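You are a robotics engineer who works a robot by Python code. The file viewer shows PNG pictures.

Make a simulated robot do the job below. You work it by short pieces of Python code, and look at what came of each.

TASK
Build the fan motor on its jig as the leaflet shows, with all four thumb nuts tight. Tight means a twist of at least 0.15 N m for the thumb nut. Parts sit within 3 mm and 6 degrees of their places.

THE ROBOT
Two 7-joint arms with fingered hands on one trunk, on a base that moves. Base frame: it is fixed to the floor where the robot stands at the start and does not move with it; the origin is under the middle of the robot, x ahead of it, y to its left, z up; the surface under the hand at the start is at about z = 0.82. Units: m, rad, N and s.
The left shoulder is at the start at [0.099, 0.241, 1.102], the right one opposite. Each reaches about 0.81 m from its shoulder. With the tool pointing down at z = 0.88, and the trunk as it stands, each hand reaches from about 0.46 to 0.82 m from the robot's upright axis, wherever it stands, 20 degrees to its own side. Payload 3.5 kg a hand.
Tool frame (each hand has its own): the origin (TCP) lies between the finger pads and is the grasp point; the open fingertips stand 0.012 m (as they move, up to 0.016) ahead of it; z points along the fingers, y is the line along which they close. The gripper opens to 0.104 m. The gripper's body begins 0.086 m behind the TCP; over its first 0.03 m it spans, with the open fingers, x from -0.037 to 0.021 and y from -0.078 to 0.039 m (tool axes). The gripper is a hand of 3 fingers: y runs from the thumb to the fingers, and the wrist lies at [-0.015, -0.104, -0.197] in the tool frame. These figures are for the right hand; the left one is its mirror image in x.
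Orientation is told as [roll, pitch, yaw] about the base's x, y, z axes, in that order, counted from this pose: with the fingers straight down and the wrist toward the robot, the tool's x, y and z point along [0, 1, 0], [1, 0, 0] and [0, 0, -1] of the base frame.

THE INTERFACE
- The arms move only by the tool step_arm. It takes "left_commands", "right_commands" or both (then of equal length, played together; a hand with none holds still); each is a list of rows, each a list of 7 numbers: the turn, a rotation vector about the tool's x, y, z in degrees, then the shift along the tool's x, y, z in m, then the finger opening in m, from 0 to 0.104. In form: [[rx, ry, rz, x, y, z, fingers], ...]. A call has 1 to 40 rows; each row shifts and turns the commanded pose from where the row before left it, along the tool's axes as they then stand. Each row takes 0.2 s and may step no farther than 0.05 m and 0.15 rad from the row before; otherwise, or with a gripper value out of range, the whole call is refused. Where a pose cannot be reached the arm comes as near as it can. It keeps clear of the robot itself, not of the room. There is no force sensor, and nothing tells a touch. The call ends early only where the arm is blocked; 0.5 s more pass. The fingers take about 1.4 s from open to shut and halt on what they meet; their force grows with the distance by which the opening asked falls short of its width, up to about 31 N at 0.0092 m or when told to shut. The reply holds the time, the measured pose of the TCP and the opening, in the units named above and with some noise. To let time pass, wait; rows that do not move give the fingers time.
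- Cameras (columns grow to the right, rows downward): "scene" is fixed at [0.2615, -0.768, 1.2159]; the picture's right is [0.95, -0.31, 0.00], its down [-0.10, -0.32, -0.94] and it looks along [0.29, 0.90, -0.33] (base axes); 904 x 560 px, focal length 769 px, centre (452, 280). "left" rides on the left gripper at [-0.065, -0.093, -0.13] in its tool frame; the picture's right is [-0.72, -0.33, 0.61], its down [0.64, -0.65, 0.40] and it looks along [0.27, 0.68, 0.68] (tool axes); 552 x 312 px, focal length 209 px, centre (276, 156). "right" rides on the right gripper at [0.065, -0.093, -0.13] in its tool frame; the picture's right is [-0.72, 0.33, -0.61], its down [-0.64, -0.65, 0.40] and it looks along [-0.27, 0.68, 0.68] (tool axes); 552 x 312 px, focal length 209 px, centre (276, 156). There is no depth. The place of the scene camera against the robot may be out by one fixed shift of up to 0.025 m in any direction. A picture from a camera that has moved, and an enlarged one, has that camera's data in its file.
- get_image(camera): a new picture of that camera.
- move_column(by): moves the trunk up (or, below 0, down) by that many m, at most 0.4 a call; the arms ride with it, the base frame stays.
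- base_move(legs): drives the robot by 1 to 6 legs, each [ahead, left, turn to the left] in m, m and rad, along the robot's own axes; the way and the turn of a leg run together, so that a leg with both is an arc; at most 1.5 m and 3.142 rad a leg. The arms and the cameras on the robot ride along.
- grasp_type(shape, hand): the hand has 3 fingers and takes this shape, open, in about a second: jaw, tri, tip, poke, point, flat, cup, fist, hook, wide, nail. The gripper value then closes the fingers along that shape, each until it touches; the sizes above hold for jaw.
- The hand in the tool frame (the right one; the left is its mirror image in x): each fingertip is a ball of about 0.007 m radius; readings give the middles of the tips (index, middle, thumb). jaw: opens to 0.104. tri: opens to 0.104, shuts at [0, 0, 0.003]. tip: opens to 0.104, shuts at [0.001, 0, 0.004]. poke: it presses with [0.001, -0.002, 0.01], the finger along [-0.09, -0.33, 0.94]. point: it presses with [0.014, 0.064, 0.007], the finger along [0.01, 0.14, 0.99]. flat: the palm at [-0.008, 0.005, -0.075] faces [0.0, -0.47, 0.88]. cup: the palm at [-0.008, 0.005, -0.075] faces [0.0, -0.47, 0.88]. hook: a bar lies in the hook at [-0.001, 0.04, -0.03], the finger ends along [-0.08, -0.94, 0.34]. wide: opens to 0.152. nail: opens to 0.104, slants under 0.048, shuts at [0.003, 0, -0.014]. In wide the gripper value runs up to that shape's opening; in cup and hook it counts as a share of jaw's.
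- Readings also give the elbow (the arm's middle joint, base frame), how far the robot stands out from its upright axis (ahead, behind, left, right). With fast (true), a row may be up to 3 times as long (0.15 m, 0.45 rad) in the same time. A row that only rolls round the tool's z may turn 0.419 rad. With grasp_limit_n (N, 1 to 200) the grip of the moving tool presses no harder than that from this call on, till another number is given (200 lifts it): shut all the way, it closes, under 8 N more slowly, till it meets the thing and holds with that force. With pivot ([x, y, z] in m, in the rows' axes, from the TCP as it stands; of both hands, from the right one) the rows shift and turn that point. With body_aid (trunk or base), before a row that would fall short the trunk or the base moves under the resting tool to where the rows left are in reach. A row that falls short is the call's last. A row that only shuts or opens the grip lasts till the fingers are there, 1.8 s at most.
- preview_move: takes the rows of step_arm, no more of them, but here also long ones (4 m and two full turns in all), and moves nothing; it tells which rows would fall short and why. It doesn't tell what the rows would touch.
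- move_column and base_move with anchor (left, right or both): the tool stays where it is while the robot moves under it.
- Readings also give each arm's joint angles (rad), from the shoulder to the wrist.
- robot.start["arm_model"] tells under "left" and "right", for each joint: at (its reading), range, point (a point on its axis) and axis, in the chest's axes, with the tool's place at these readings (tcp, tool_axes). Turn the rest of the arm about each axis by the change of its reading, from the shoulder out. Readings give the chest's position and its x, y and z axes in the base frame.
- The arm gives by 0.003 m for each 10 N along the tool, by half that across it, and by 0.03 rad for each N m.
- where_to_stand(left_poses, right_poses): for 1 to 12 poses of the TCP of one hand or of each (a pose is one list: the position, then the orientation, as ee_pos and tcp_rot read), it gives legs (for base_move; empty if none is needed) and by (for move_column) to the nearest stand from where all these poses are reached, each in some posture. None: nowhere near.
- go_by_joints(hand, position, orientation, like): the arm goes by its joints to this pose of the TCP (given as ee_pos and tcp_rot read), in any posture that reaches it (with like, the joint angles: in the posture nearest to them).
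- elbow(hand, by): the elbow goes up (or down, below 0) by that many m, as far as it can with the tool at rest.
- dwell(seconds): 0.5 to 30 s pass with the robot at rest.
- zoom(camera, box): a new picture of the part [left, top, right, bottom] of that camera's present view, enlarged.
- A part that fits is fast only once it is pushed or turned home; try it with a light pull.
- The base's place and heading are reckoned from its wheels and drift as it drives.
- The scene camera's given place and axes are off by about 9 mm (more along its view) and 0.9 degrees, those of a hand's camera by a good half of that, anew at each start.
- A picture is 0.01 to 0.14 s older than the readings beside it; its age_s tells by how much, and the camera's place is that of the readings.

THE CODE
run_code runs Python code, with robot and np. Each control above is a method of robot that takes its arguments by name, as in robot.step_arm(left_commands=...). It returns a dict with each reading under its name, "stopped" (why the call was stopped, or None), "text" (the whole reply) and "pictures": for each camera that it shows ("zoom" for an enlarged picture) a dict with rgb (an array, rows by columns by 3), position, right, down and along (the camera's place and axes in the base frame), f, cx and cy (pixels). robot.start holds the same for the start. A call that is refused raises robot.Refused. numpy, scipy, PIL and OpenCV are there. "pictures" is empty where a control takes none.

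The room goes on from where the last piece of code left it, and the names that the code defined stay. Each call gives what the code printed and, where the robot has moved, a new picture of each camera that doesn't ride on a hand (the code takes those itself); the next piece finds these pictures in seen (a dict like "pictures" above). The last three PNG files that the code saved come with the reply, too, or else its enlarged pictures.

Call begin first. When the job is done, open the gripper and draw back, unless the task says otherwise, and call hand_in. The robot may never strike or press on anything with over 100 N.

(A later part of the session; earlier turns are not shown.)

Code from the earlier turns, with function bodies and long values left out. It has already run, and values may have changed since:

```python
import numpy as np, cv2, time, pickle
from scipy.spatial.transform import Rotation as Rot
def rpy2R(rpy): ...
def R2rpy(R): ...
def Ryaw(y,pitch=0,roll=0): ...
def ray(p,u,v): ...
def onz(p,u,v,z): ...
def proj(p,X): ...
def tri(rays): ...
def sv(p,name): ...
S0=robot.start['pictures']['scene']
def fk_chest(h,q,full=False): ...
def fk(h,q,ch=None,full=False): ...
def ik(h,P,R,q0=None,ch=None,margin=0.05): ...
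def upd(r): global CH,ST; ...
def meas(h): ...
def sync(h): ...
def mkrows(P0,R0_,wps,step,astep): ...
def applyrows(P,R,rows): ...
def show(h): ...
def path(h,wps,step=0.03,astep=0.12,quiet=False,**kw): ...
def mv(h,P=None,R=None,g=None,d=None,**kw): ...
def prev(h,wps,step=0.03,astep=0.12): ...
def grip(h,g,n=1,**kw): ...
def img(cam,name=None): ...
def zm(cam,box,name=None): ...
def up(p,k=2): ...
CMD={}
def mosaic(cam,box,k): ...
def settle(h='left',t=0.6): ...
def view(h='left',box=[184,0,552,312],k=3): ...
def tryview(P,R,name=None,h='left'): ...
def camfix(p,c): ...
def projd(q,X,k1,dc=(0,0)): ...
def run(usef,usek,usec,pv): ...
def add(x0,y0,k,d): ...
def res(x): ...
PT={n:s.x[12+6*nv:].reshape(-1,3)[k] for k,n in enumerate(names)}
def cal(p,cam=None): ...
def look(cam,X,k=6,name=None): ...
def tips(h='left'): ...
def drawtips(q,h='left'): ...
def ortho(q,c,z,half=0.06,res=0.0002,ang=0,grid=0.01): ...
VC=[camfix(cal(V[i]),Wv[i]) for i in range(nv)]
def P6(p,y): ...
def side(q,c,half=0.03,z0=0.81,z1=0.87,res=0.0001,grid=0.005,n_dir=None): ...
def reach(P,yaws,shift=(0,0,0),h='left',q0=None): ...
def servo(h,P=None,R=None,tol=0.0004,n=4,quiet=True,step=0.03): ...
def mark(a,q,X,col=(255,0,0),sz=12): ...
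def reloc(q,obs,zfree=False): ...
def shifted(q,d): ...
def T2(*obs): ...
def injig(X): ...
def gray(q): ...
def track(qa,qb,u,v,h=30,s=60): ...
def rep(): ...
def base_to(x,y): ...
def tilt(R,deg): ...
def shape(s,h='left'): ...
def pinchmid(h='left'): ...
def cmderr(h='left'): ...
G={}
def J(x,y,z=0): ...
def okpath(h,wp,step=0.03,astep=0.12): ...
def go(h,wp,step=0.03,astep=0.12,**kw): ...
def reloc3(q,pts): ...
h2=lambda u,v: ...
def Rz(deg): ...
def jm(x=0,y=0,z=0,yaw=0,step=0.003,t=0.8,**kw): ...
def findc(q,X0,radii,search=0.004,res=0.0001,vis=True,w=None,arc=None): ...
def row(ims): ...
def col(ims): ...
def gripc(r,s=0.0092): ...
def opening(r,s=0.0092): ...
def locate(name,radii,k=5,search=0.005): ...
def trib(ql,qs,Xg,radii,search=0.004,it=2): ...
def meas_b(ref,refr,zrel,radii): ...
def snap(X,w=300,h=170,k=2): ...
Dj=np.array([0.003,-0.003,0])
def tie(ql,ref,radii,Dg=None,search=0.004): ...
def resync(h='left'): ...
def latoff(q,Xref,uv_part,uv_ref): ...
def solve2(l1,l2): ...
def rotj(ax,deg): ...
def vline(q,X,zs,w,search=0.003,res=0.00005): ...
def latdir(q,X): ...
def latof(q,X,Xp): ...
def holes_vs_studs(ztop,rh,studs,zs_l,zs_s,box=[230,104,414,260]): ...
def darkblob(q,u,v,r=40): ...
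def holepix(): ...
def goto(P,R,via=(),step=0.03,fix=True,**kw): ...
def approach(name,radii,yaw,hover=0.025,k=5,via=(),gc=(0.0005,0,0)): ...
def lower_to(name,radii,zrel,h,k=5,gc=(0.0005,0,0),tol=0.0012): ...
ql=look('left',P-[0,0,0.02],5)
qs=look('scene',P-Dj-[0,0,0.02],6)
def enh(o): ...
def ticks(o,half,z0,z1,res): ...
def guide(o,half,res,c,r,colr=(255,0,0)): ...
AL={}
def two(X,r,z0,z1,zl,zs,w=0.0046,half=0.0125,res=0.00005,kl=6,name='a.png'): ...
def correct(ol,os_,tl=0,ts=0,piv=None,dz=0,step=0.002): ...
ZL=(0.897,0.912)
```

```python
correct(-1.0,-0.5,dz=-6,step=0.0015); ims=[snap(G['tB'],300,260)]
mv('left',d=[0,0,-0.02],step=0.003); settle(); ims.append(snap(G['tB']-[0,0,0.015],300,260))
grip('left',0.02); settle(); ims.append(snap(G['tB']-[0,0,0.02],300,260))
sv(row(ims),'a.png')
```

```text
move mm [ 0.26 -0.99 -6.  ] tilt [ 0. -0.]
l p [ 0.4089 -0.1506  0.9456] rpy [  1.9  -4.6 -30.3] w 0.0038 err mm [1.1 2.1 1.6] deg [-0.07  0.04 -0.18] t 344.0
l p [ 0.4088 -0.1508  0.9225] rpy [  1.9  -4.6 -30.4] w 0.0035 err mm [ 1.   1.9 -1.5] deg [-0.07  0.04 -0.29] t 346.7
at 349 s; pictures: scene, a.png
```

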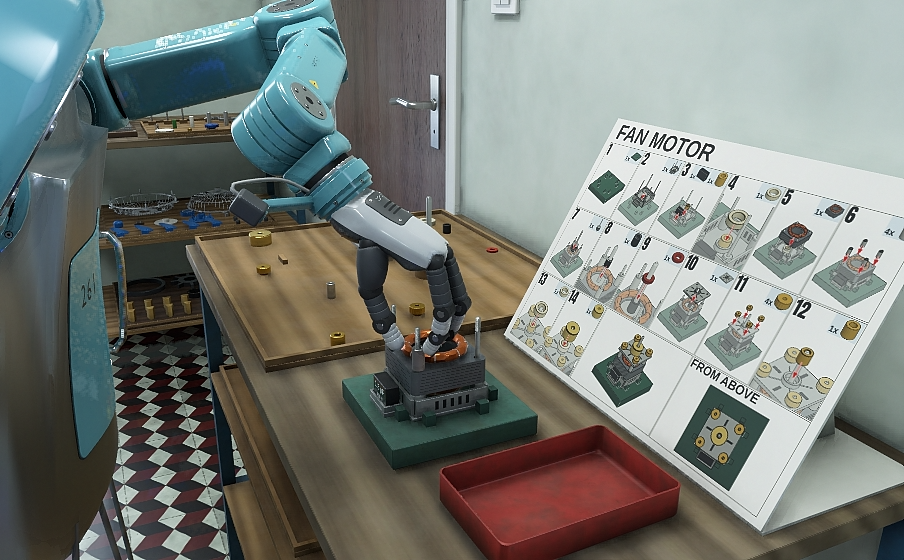

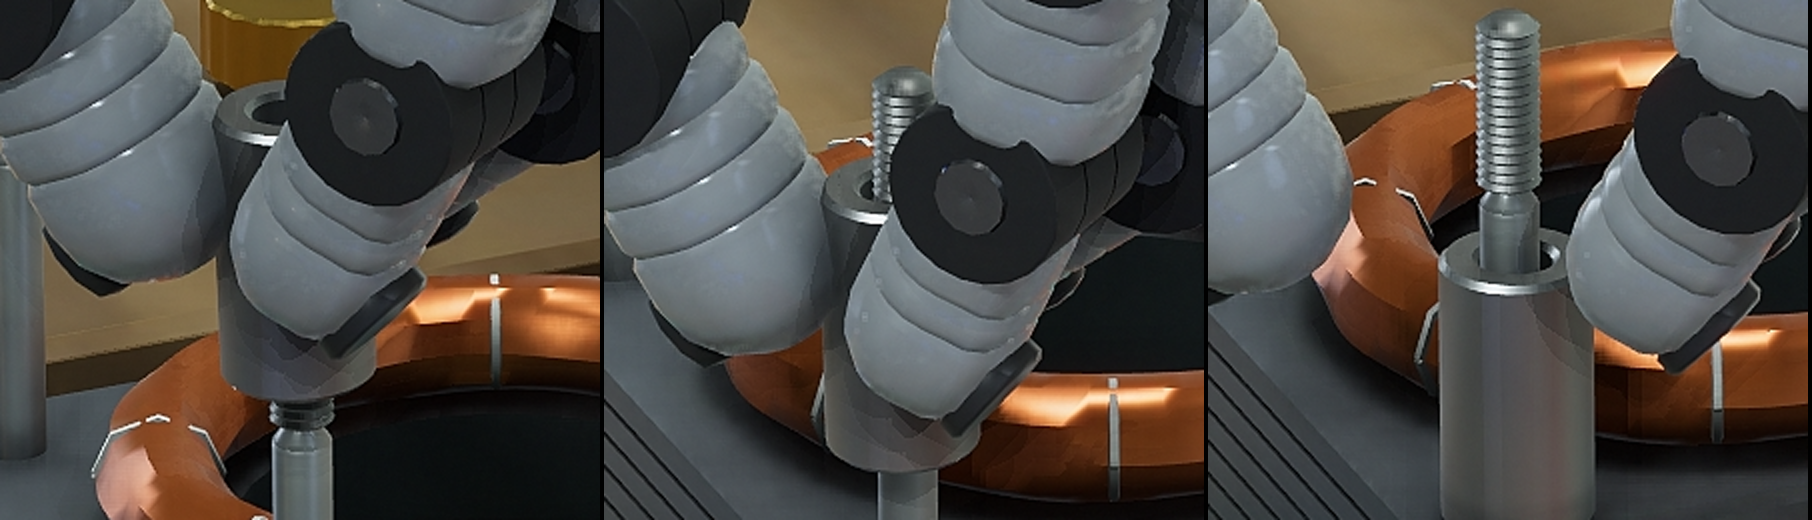

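```python
def pick_spacer(name,yaw,via=()):
    grip('left',0.026)
    gc=(0.001,0.0015,0)
    a,h=approach(name,[0.0057,0.0031],yaw,hover=0.022,via=via,gc=gc)
    b=lower_to(name,[0.0057,0.0031],0.0005,h,gc=gc,tol=0.001)
    grip('left',0.0,grasp_limit_n=6); settle(); show('left'); print(ST['left_fingertips'])
    mv('left',d=[0,0,0.02],step=0.005,quiet=True); settle(t=0.5)
    c=snap(PT[name]+[0,0,0.015],200,156); sv(row([col([a,b]),c]),'b.png')
    mv('left',d=[0,0,0.13],step=0.025,quiet=True)
def hover_stud(n,dz,r,z1,via=(),yaw=-30,zl=ZL,zs=(0.905,0.918),**kw):
    goto(G['t'+n]+Dj+[0,0,dz+0.02],yaw,via=via,step=0.025,fix=False)
    goto(G['t'+n]+Dj+[0,0,dz],yaw,step=0.01); print(ST['left_fingertips'])
    two(G['t'+n],r,0.925,z1,zl,zs,**kw)
mv('left',d=[0,0,0.03],step=0.008); mv('left',d=[0,0,0.06])
pick_spacer('sp1',-75,via=[((0.44,0.1,0.99),-60)])
hover_stud('D',0.028,0.006,0.967,via=[((0.44,0.1,1.0),-55)],zl=(0.912,0.918))
```

```text
l p [ 0.4083 -0.1508  0.954 ] rpy [  2.   -4.7 -30.3] w 0.0208 err mm [ 0.5  1.9 -0. ] deg [-0.   -0.07 -0.23] t 350.6
l p [ 0.4088 -0.1499  1.0142] rpy [  1.9  -4.8 -30.3] w 0.0208 err mm [1.  2.8 0.2] deg [-0.08 -0.09 -0.23] t 351.6
l p [0.3848 0.2286 0.91  ] rpy [  0.1   0.  -74.8] w 0.0257 err mm [ 0.1  1.1 -0.3] deg [ 0.01 -0.06  0.17] t 356.2
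l p [0.385  0.2279 0.8703] rpy [  0.1   0.  -74.8] w 0.0257 err mm [ 0.3  0.4 -0. ] deg [ 0.01 -0.06  0.17] t 357.8
part-grip mm [ -0.6  -0.7 -22. ] D [ 1.7 -3.8  0. ]
at grip: part-grip mm [ 0.1  2.7 -2.3] D [ 2.  -3.5  0. ]
l p [0.3837 0.2269 0.8497] rpy [  0.1   0.1 -74.9] w 0.0053 err mm [-0.4 -2.   0.9] deg [ 0.13 -0.03  0.11] t 363.1
[[-0.0092, 0.0053, 0.0024], [0.009, 0.0087, 0.0045], [-0.0006, -0.0124, 0.0036]]
l p [ 0.4657 -0.0864  0.9812] rpy [  0.1  -0.2 -30.2] w 0.0048 err mm [-0.6 -3.3 -1.5] deg [ 0.01 -0.21 -0.19] t 370.4
l p [ 0.4675 -0.083   0.9622] rpy [  0.1  -0.2 -30.2] w 0.0048 err mm [ 0.4  2.2 -0.7] deg [ 0.01 -0.21 -0.19] t 372.7
[[-0.0081, 0.004, 0.0028], [0.0086, 0.0083, 0.003], [0.0005, -0.0118, 0.0028]]
l rod at -0.62; s rod at -0.28; axis at px 250.0 and 754.0000000000001  mm/px 0.05
at 373 s; pictures: scene, b.png, a.png
```

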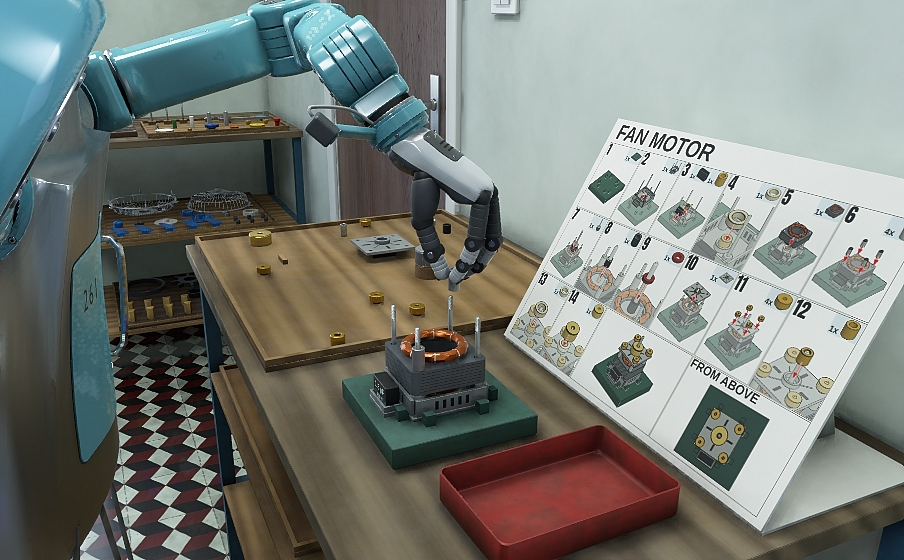

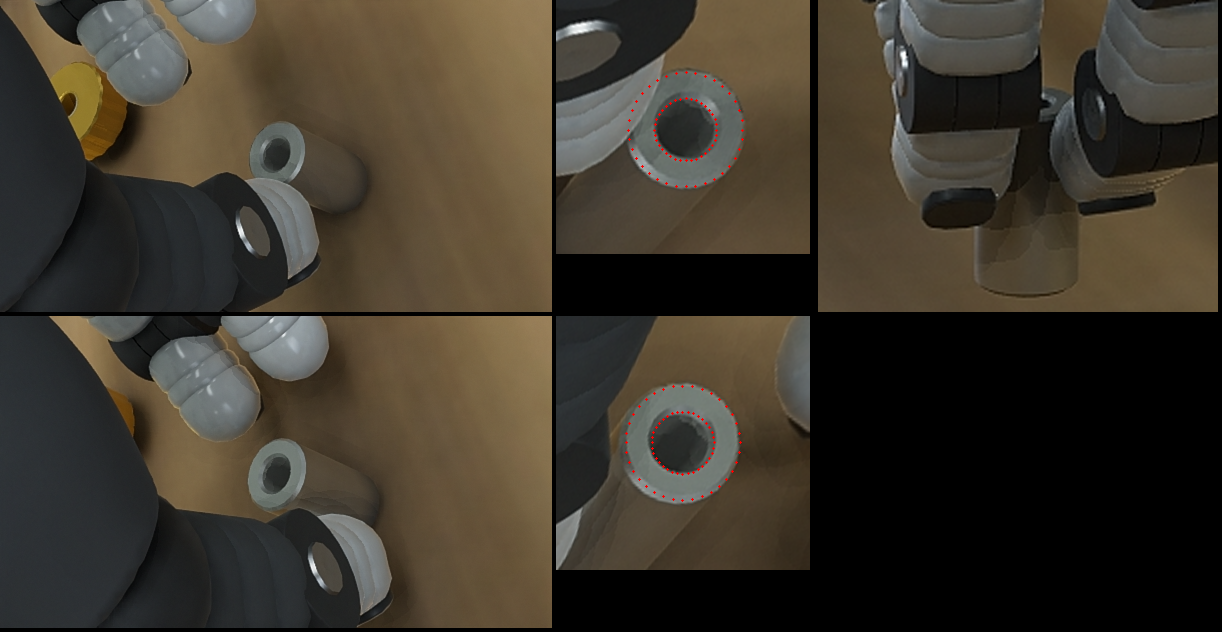

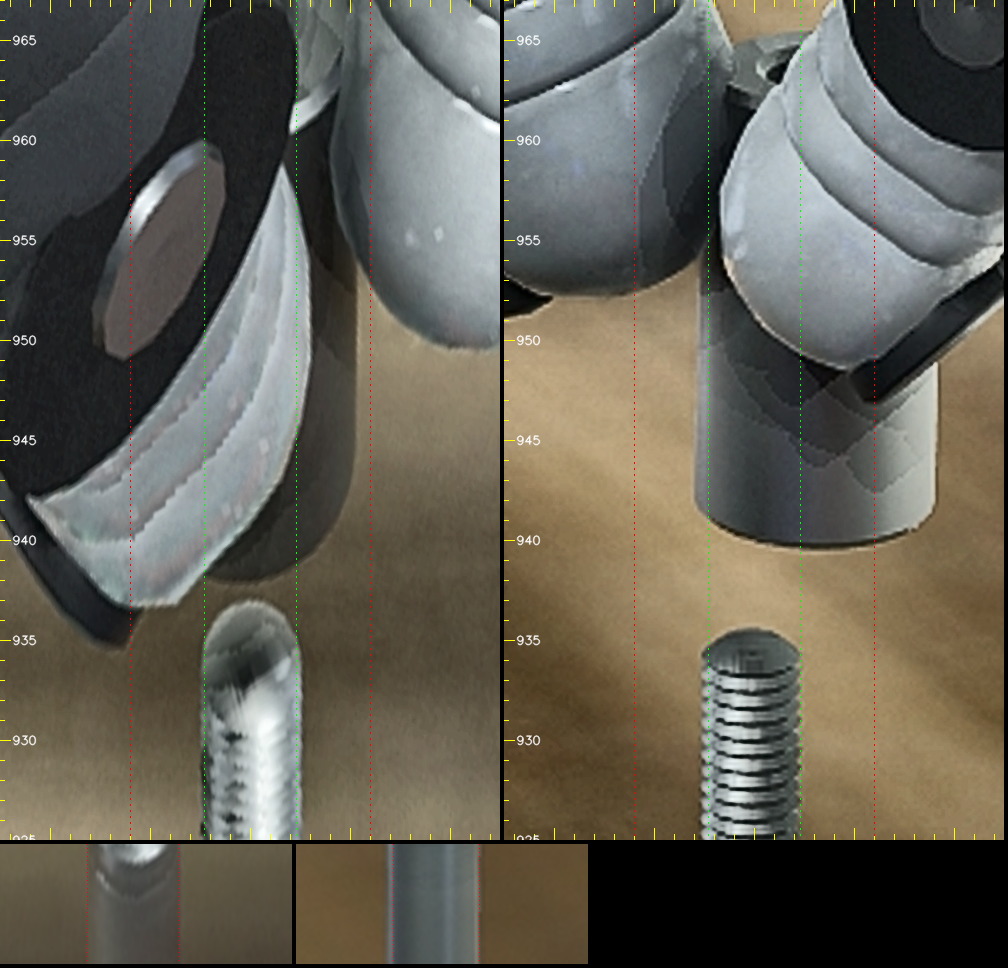

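```python
correct(-0.85,3.2,0.7,1.4,0.02,-4.5)
two(G['tD'],0.006,0.925,0.96,(0.912,0.918),(0.905,0.918))
```

```text
move mm [-4.17 -1.02 -4.51] tilt [ 1.3 -0.6]
l p [ 0.4628 -0.0833  0.9604] rpy [  0.4  -1.1 -30.2] w 0.0049 err mm [-0.2  2.9  2. ] deg [ 0.35  0.09 -0.19] t 373.9
l rod at -1.42; s rod at -0.28; axis at px 250.0 and 754.0000000000001  mm/px 0.05
at 375 s; pictures: scene, a.png
```

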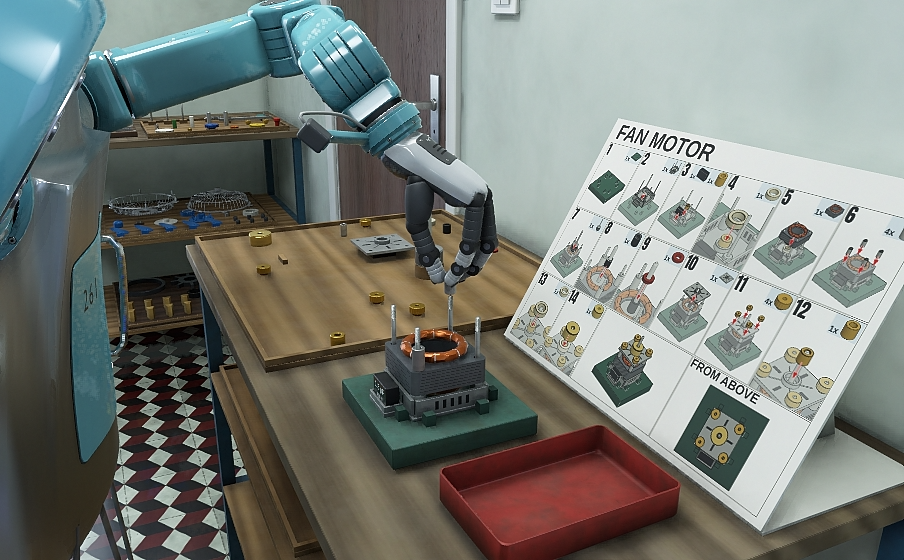

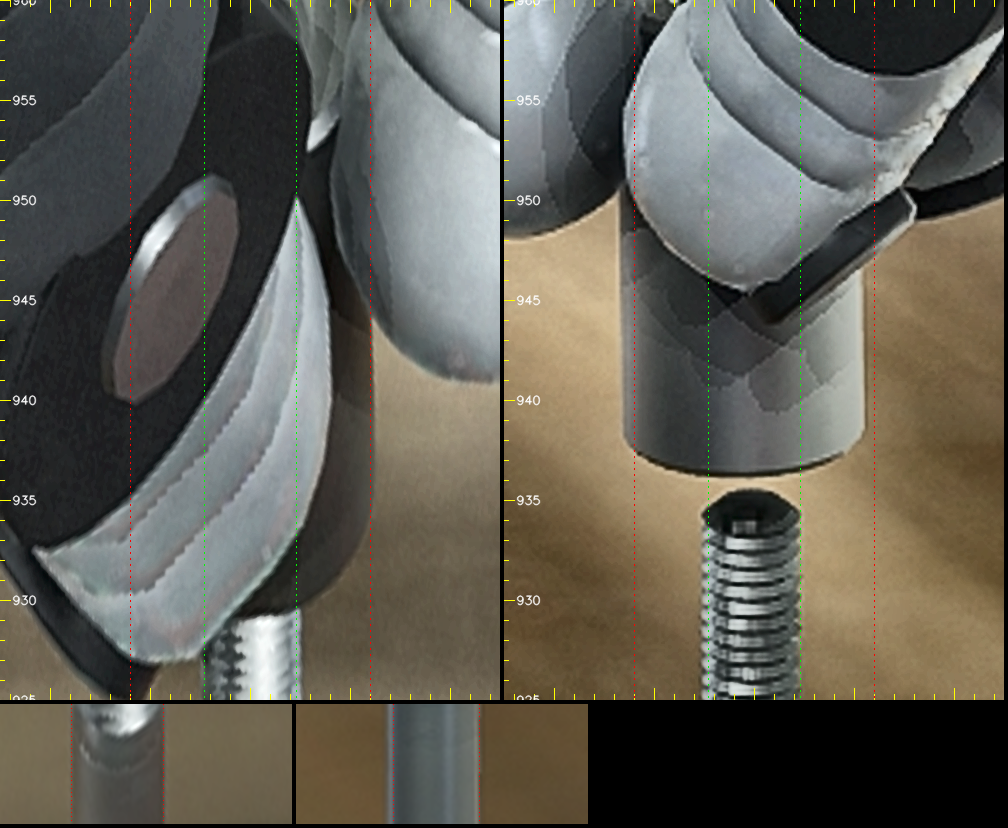

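```python
correct(0.1,-0.3,dz=-9,step=0.001)
two(G['tD'],0.006,0.92,0.955,(0.905,0.912),(0.905,0.918))
```

```text
move mm [ 0.35  0.13 -9.  ] tilt [ 0. -0.]
l p [ 0.4624 -0.0836  0.9532] rpy [  0.4  -1.1 -30.3] w 0.0023 err mm [-0.9  2.5  3.8] deg [ 0.35  0.09 -0.3 ] t 377.0
l rod at 0.38; s rod at -0.08; axis at px 250.0 and 754.0000000000001  mm/px 0.05
at 378 s; pictures: scene, a.png
```

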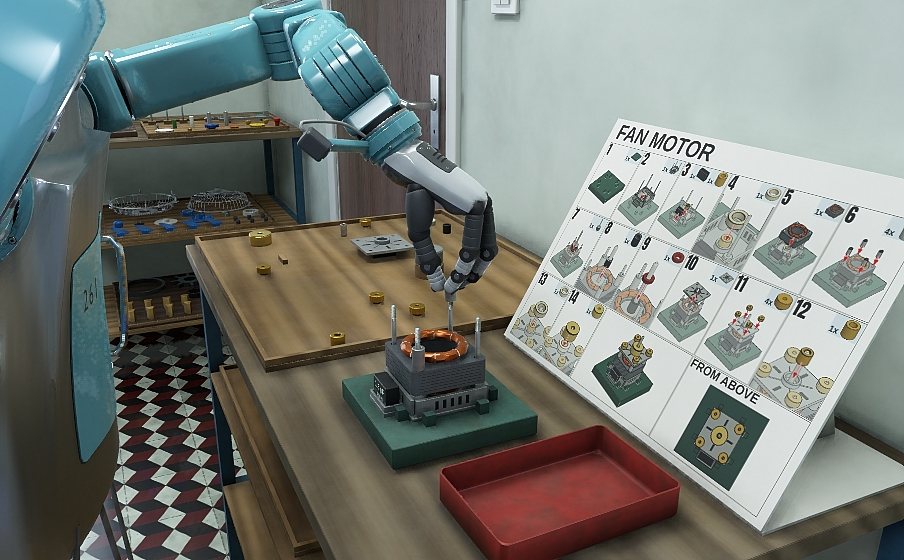

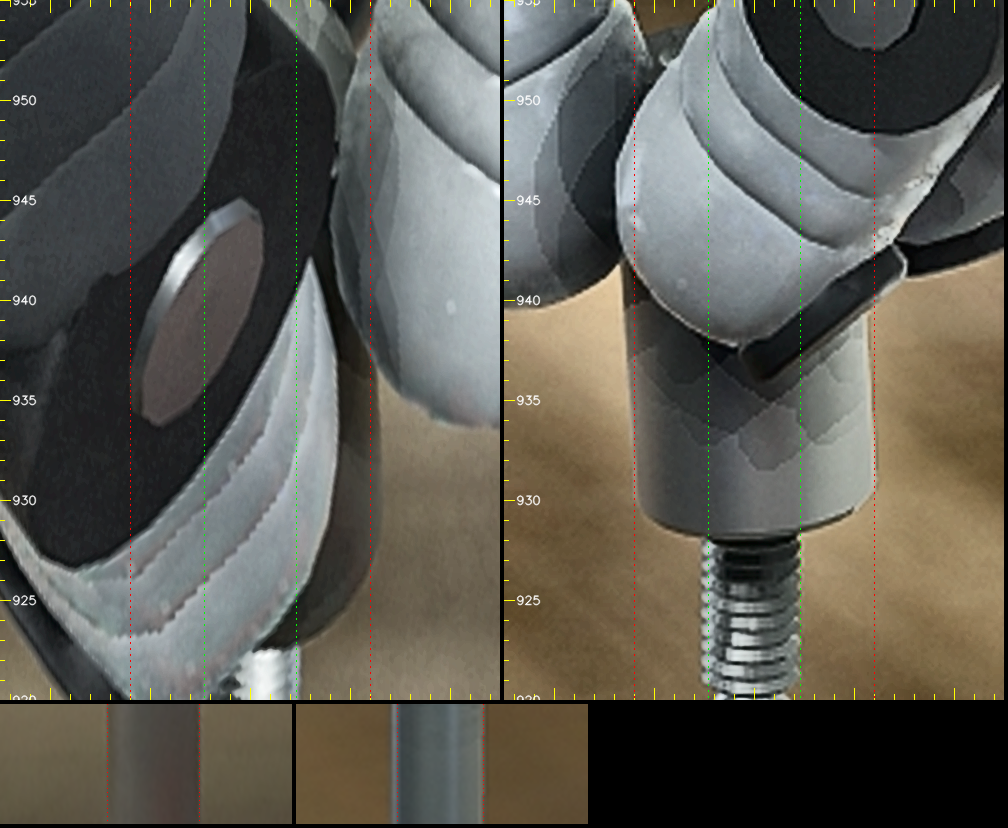

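```python
def slide_release(n,down=0.02,op=0.02):
    ims=[snap(G['t'+n],260,240)]
    mv('left',d=[0,0,-down],step=0.003); settle(); ims.append(snap(G['t'+n]-[0,0,0.012],260,240))
    grip('left',op); settle(); ims.append(snap(G['t'+n]-[0,0,0.02],260,240))
    sv(row(ims),'c.png')
correct(0.2,-0.7,dz=-6,step=0.0015); slide_release('D',0.016)
```

```text
move mm [ 0.82  0.27 -6.  ] tilt [ 0. -0.]
l p [ 0.4635 -0.0849  0.9467] rpy [  0.6  -1.2 -30.3] w 0.0023 err mm [-0.6  0.9  3.3] deg [ 0.47 -0.04 -0.3 ] t 379.0
l p [ 0.4643 -0.083   0.9309] rpy [  0.4  -1.3 -30.2] w 0.0043 err mm [0.2 2.8 3.5] deg [ 0.29 -0.01 -0.19] t 381.5
at 384 s; pictures: scene, c.png
```

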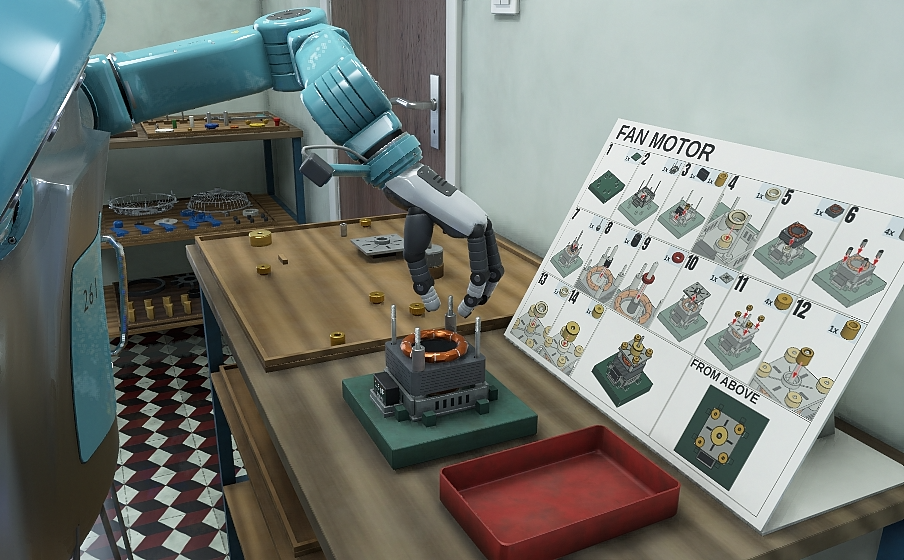

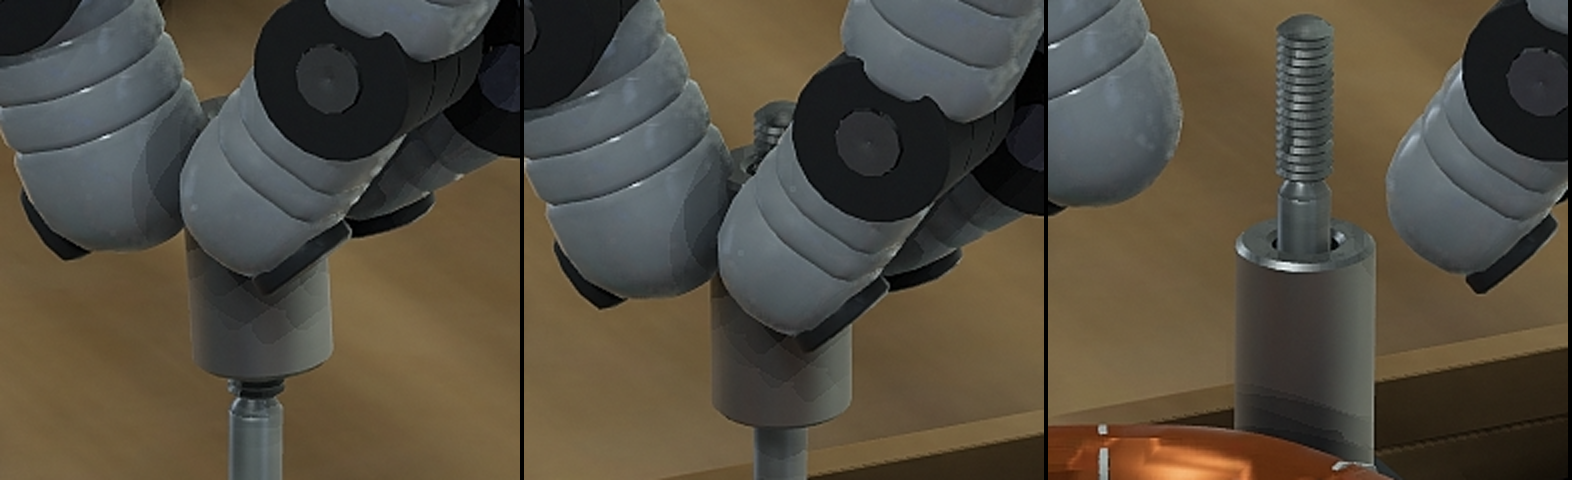

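```python
def rise(): mv('left',d=[0,0,0.03],step=0.008,quiet=True); mv('left',[*CMD['left'][0][:2],max(1.01,CMD['left'][0][2])],quiet=True)
rise()
def pick_spacer(name,yaw,via=()):
    grip('left',0.026)
    gc=(0.001,0.001,0)
    a,h=approach(name,[0.0057,0.0031],yaw,hover=0.022,via=via,gc=gc)
    b=lower_to(name,[0.0057,0.0031],-0.0005,h,gc=gc,tol=0.001)
    grip('left',0.0,grasp_limit_n=9); settle(); show('left'); print(ST['left_fingertips'])
    mv('left',d=[0,0,0.02],step=0.005,quiet=True); settle(t=0.5)
    c=snap(PT[name]+[0,0,0.015],200,156); sv(row([b,c]),'b.png')
    mv('left',d=[-0.02,0,0.14],step=0.025,quiet=True)
pick_spacer('sp3',-10,via=[((0.46,0.15,1.01),-35),((0.45,0.45,1.0),-15)])
hover_stud('A',0.027,0.006,0.962,via=[((0.46,0.2,1.01),-35)],zl=(0.90,0.912))
```

```text
l p [0.4534 0.5216 0.9123] rpy [-0.1 -0.1 -9.9] w 0.0248 err mm [ 1.  -1.5  2. ] deg [-0.12 -0.04  0.09] t 392.2
l p [0.4533 0.5234 0.87  ] rpy [-0.1 -0.1 -9.9] w 0.0248 err mm [ 0.9  0.3 -0.3] deg [-0.12 -0.04  0.09] t 393.8
part-grip mm [  0.5  -0.1 -21.7] D [ 3.4 -3.3  0. ]
at grip: part-grip mm [ 1.4 -1.9 -1. ] D [ 2.9 -3.1  0. ]
l p [0.4558 0.5225 0.8486] rpy [-0.1 -0.1 -9.9] w 0.0011 err mm [1.9 1.  0.6] deg [-0.12 -0.04  0.09] t 398.8
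[[-0.0094, 0.0068, 0.0035], [0.0092, 0.0079, 0.004], [0.0, -0.0103, 0.003]]
l p [ 0.4056 -0.093   0.9808] rpy [ -0.1   0.  -30.4] w 0.0019 err mm [ 0.8 -1.9 -0.8] deg [-0.1   0.06 -0.42] t 408.5
l p [ 0.406  -0.0919  0.9628] rpy [ -0.1   0.  -29.9] w 0.0024 err mm [ 1.2 -0.8  1.2] deg [-0.1   0.06  0.09] t 410.0
[[-0.009, 0.0065, 0.0042], [0.009, 0.0067, 0.003], [-0.0002, -0.0091, 0.003]]
l rod at 0.23; s rod at -0.23; axis at px 250.0 and 754.0000000000001  mm/px 0.05
at 410 s; pictures: scene, b.png, a.png
```

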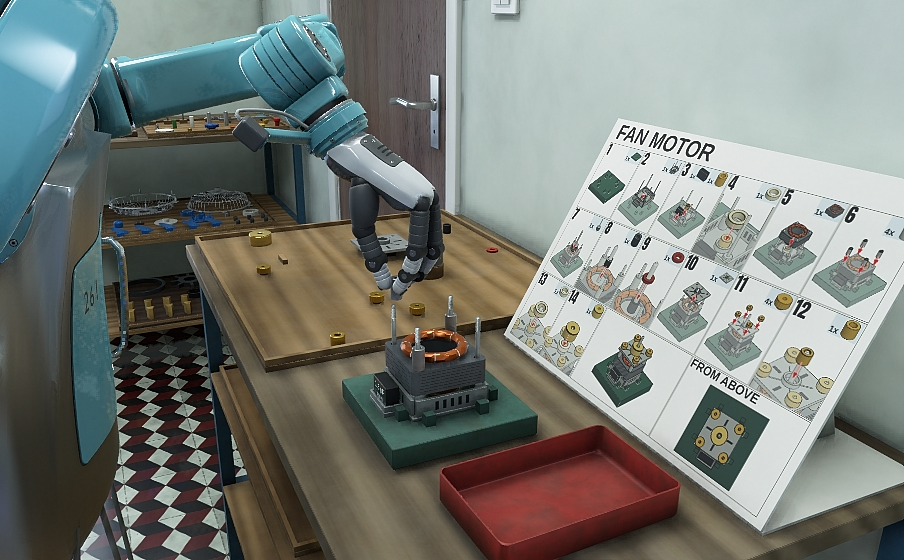

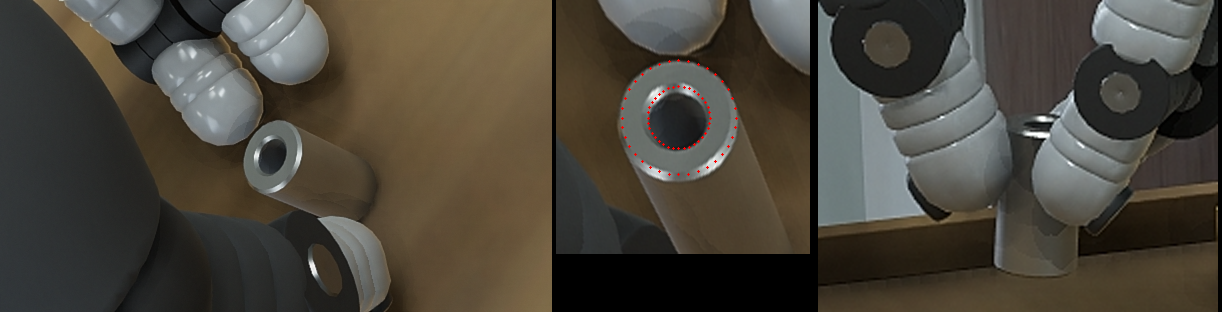

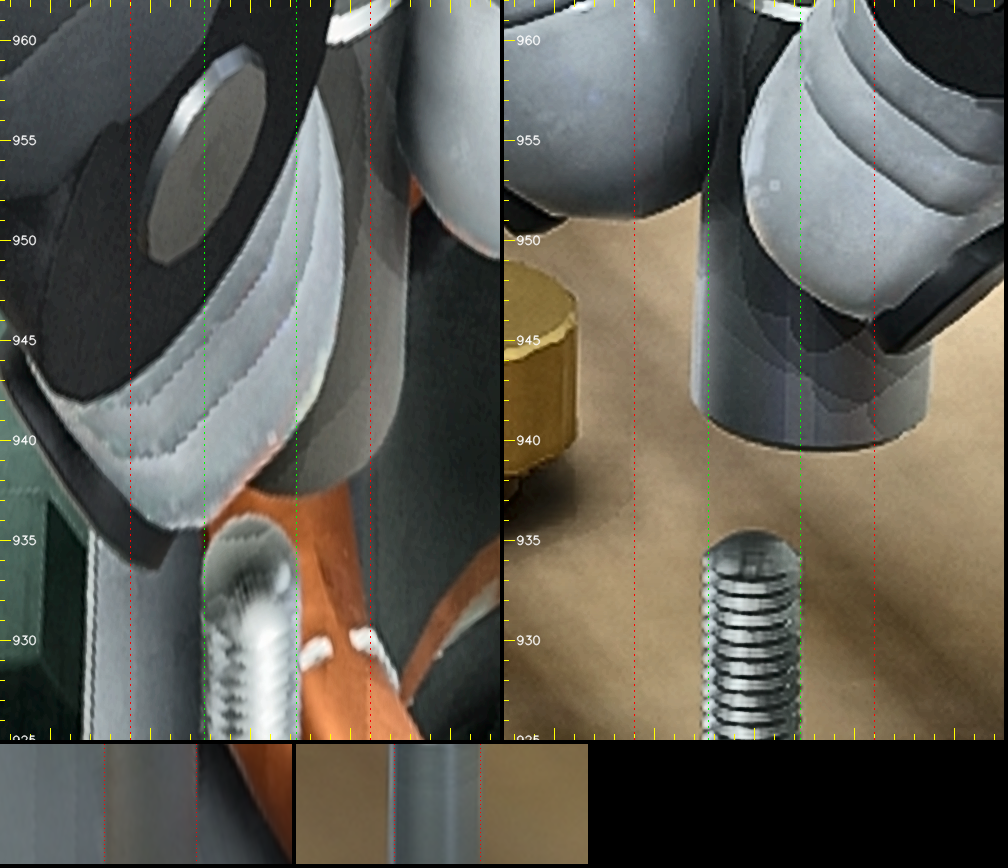

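```python
correct(1.65,2.9,2.3,3.4,0.02,-4)
two(G['tA'],0.006,0.925,0.955,(0.90,0.912),(0.905,0.918))
```

```text
move mm [-3.72  2.08 -4.04] tilt [ 3. -2.]
l p [ 0.4017 -0.0895  0.9575] rpy [ -0.1  -3.4 -30. ] w 0.0024 err mm [ 0.6 -0.5 -0.1] deg [ 0.21  0.17 -0.02] t 411.0
l rod at 0.73; s rod at -0.23; axis at px 250.0 and 754.0000000000001  mm/px 0.05
at 412 s; pictures: scene, a.png
```

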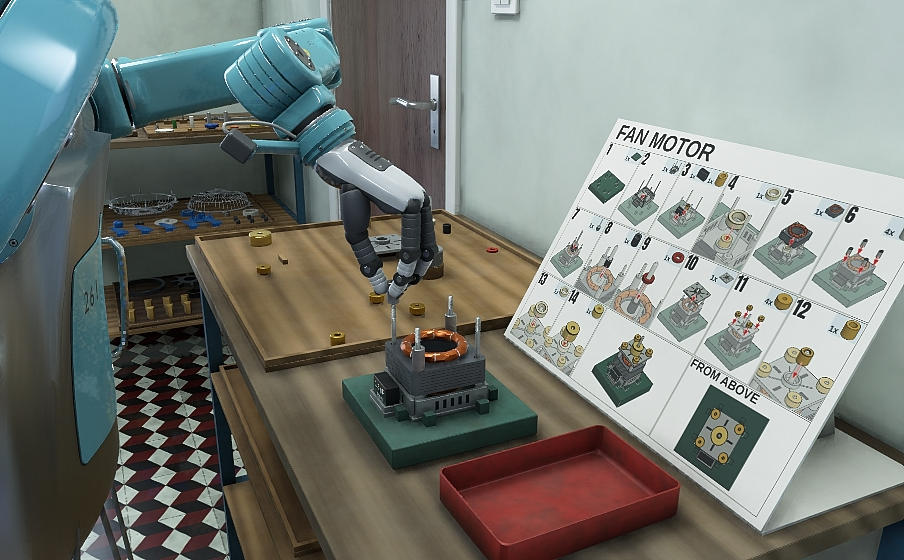

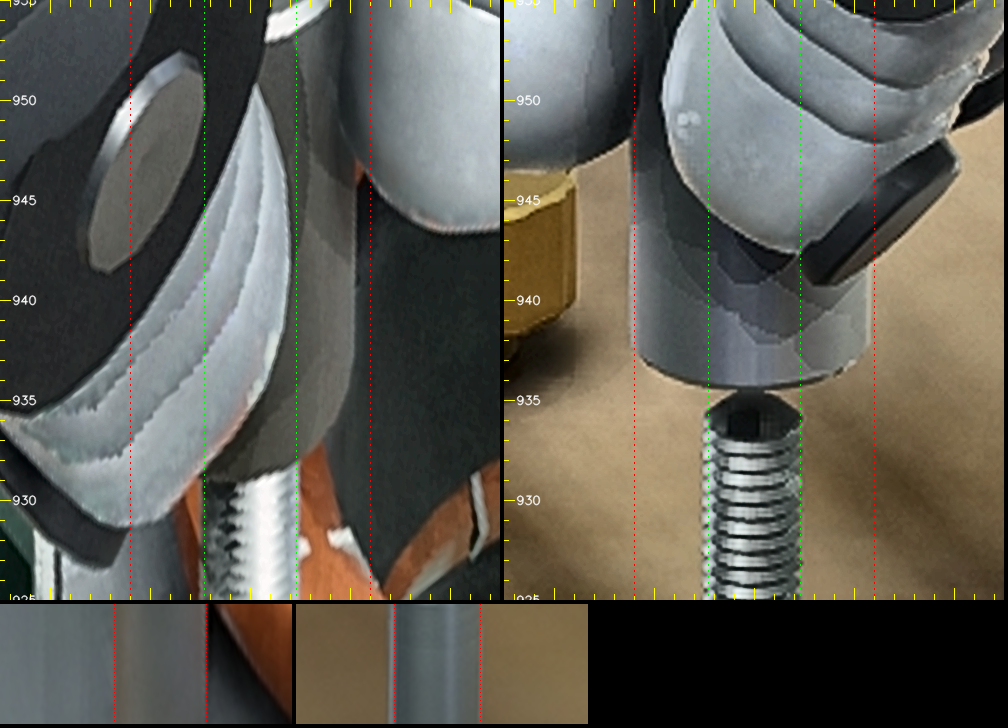

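```python
correct(-0.8,0.0,dz=-1); correct(0,0,dz=-8,step=0.001)
two(G['tA'],0.006,0.92,0.95,(0.897,0.907),(0.905,0.918))
```

```text
move mm [-0.18 -0.81 -1.  ] tilt [ 0. -0.]
l p [ 0.4019 -0.0898  0.9574] rpy [ -0.1  -3.4 -30. ] w 0.0021 err mm [1.  0.  0.8] deg [ 0.21  0.17 -0.02] t 412.0
move mm [ 0.  0. -8.] tilt [ 0. -0.]
l p [ 0.4009 -0.0868  0.9489] rpy [ -0.1  -3.5 -30. ] w 0.0022 err mm [0.  3.  0.3] deg [ 0.2   0.04 -0.02] t 414.9
l rod at 0.02; s rod at -0.33; axis at px 250.0 and 754.0000000000001  mm/px 0.05
at 416 s; pictures: scene, a.png
```

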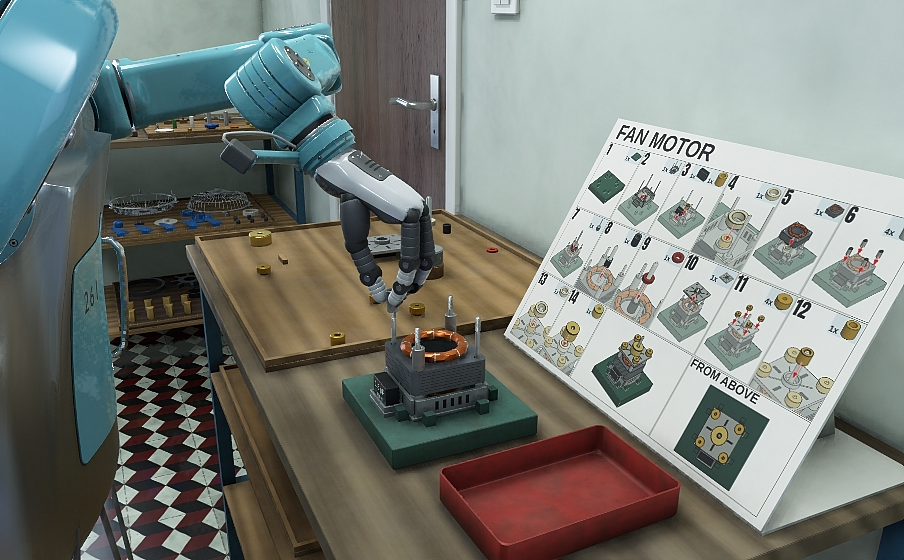

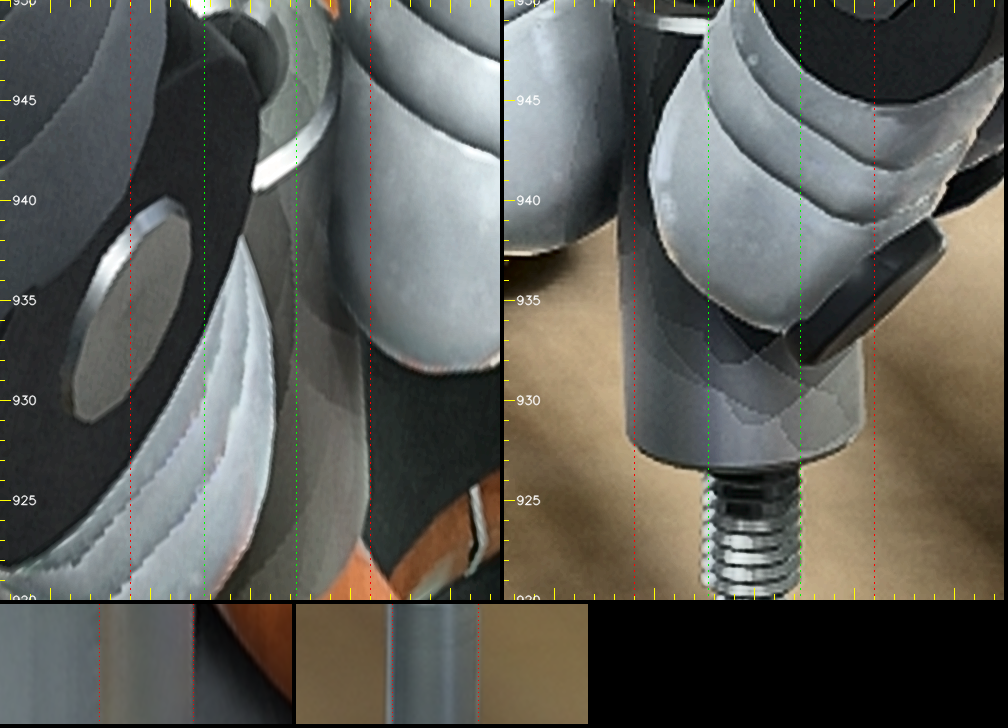

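```python
correct(-1.2,-0.7,dz=-5,step=0.0015); slide_release('A',0.018); rise()
Sc=cal(S0,'scene')
LBL,e=tri([ray(VC[7],305,501),ray(VC[6],222,351),ray(Sc,504,336)]); print(LBL,e)
LBR,e=tri([ray(VC[8],591,78),ray(Sc,763,533)]); print(LBR,e)
u=(LBR-LBL); u[2]=0; u/=np.linalg.norm(u); o,d=ray(Sc,618,120); t=((LBL-o)@u)/(d@u); print('top left',o+t*d)
```

```text
move mm [ 0.45 -1.19 -5.  ] tilt [ 0. -0.]
l p [ 0.4028 -0.0906  0.944 ] rpy [  0.   -3.5 -29.9] w 0.0018 err mm [1.5 0.4 0.4] deg [0.25 0.01 0.1 ] t 416.8
l p [ 0.4024 -0.0903  0.9259] rpy [ -0.2  -3.5 -29.9] w 0.0026 err mm [1.1 0.7 0.3] deg [0.11 0.1  0.09] t 419.2
[0.5735 0.0474 0.8231] [np.float64(0.0003294859031204162), np.float64(0.0008276049989582593), np.float64(0.0011548350528456563)]
[ 0.6336 -0.37    0.8228] [np.float64(0.0005409950992187927), np.float64(0.0005409950992186984)]
top left [0.7212 0.0687 1.0826]
at 424 s; pictures: scene, c.png
```

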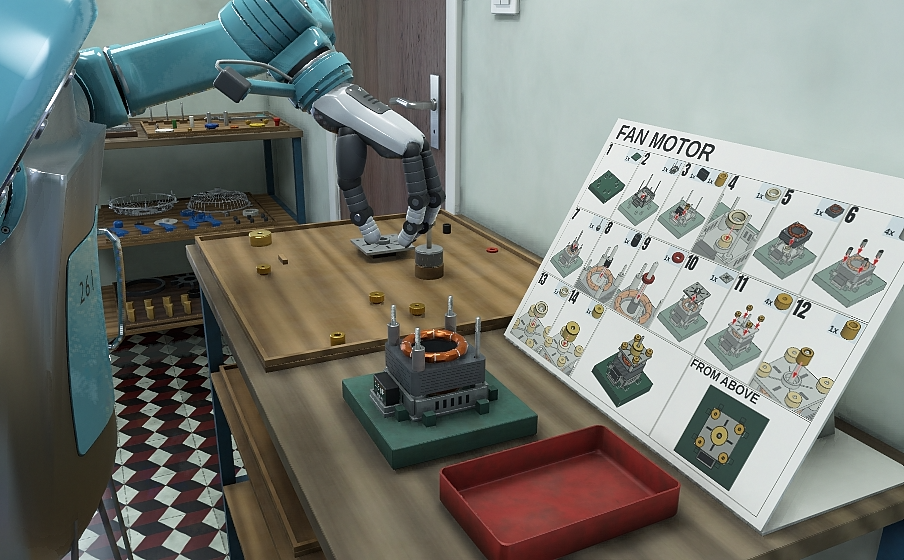

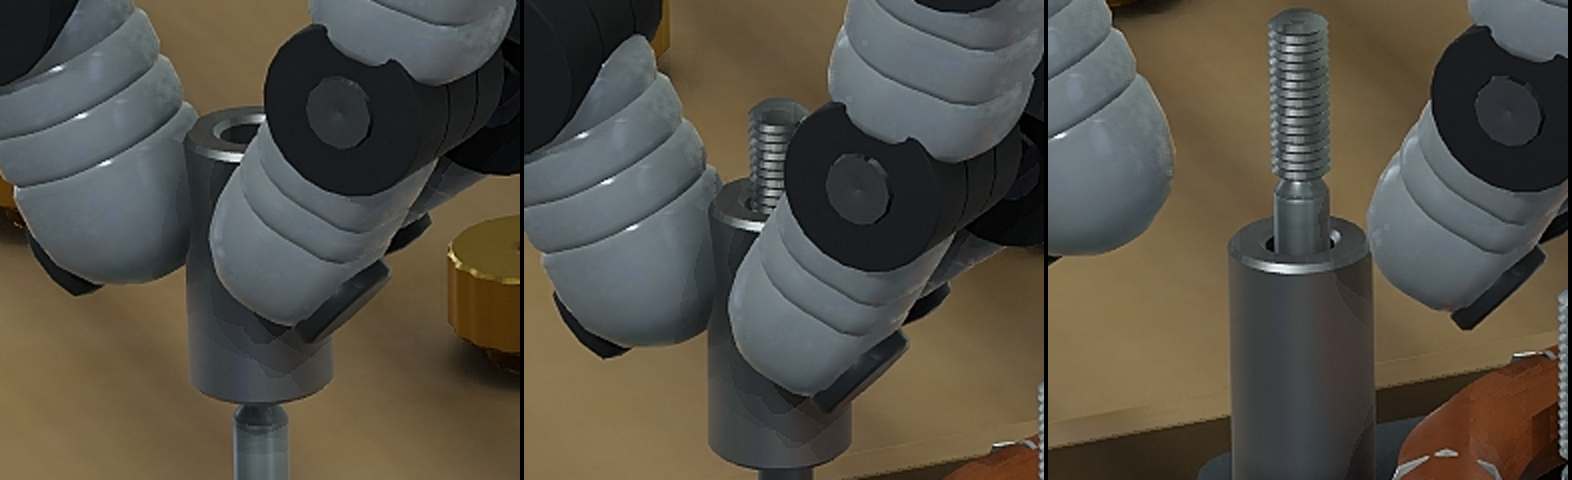

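```python
grip('left',0.026)
gc=(0.001,0.001,0)
a,h=approach('sp4',[0.0057,0.0031],-5,hover=0.022,via=[((0.47,0.12,1.01),-15),((0.60,0.145,0.96),-5)],gc=gc)
b=lower_to('sp4',[0.0057,0.0031],-0.0005,h,gc=gc,tol=0.001)
grip('left',0.0,grasp_limit_n=9); settle(); show('left'); print(ST['left_fingertips'])
mv('left',d=[0,0,0.02],step=0.005,quiet=True); settle(t=0.5)
sv(col([a,b]),'b.png'); sv(img('scene'),'c.png')
mv('left',d=[-0.04,0,0.08],step=0.02,quiet=True)
hover_stud('C',0.027,0.006,0.962,via=[((0.50,0.12,1.0),-15),((0.47,-0.03,1.0),-30)],zl=(0.905,0.916))
```

```text
l p [0.6761 0.1375 0.9121] rpy [ 0.4 -0.1 -5.4] w 0.0248 err mm [ 0.2 -1.3  2.2] deg [ 0.39 -0.15 -0.39] t 428.9
l p [0.6761 0.1377 0.87  ] rpy [ 0.4 -0.1 -5.4] w 0.0248 err mm [-0.9  0.6 -2.2] deg [ 0.39 -0.15 -0.39] t 431.6
part-grip mm [  1.2   3.3 -22.1] D [ 3.4 -1.3  0. ]
at grip: part-grip mm [-1.7 -0.7  0.2] D [ 3.9 -1.4  0. ]
l p [0.6782 0.1414 0.8469] rpy [ 0.4 -0.1 -5.4] w 0.0021 err mm [ 1.3  1.5 -2.8] deg [ 0.39 -0.15 -0.39] t 437.0
[[-0.0095, 0.0105, 0.0046], [0.0091, 0.0037, 0.0034], [0.0013, -0.0069, 0.0024]]
l p [ 0.4751 -0.1447  0.9778] rpy [ -0.1  -0.2 -29.9] w 0.0018 err mm [ 0.5 -0.6 -3.1] deg [-0.21 -0.14  0.09] t 444.7
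l p [ 0.4743 -0.1425  0.9611] rpy [ -0.1  -0.2 -30. ] w 0.0018 err mm [-0.3  1.6  0.2] deg [-0.16 -0.17  0.03] t 445.9
[[-0.0093, 0.0101, 0.0046], [0.0084, 0.0037, 0.0032], [-0.0007, -0.008, 0.0024]]
l rod at 0.12; s rod at 0.08; axis at px 250.0 and 754.0000000000001  mm/px 0.05
at 446 s; pictures: scene, b.png, c.png, a.png
```

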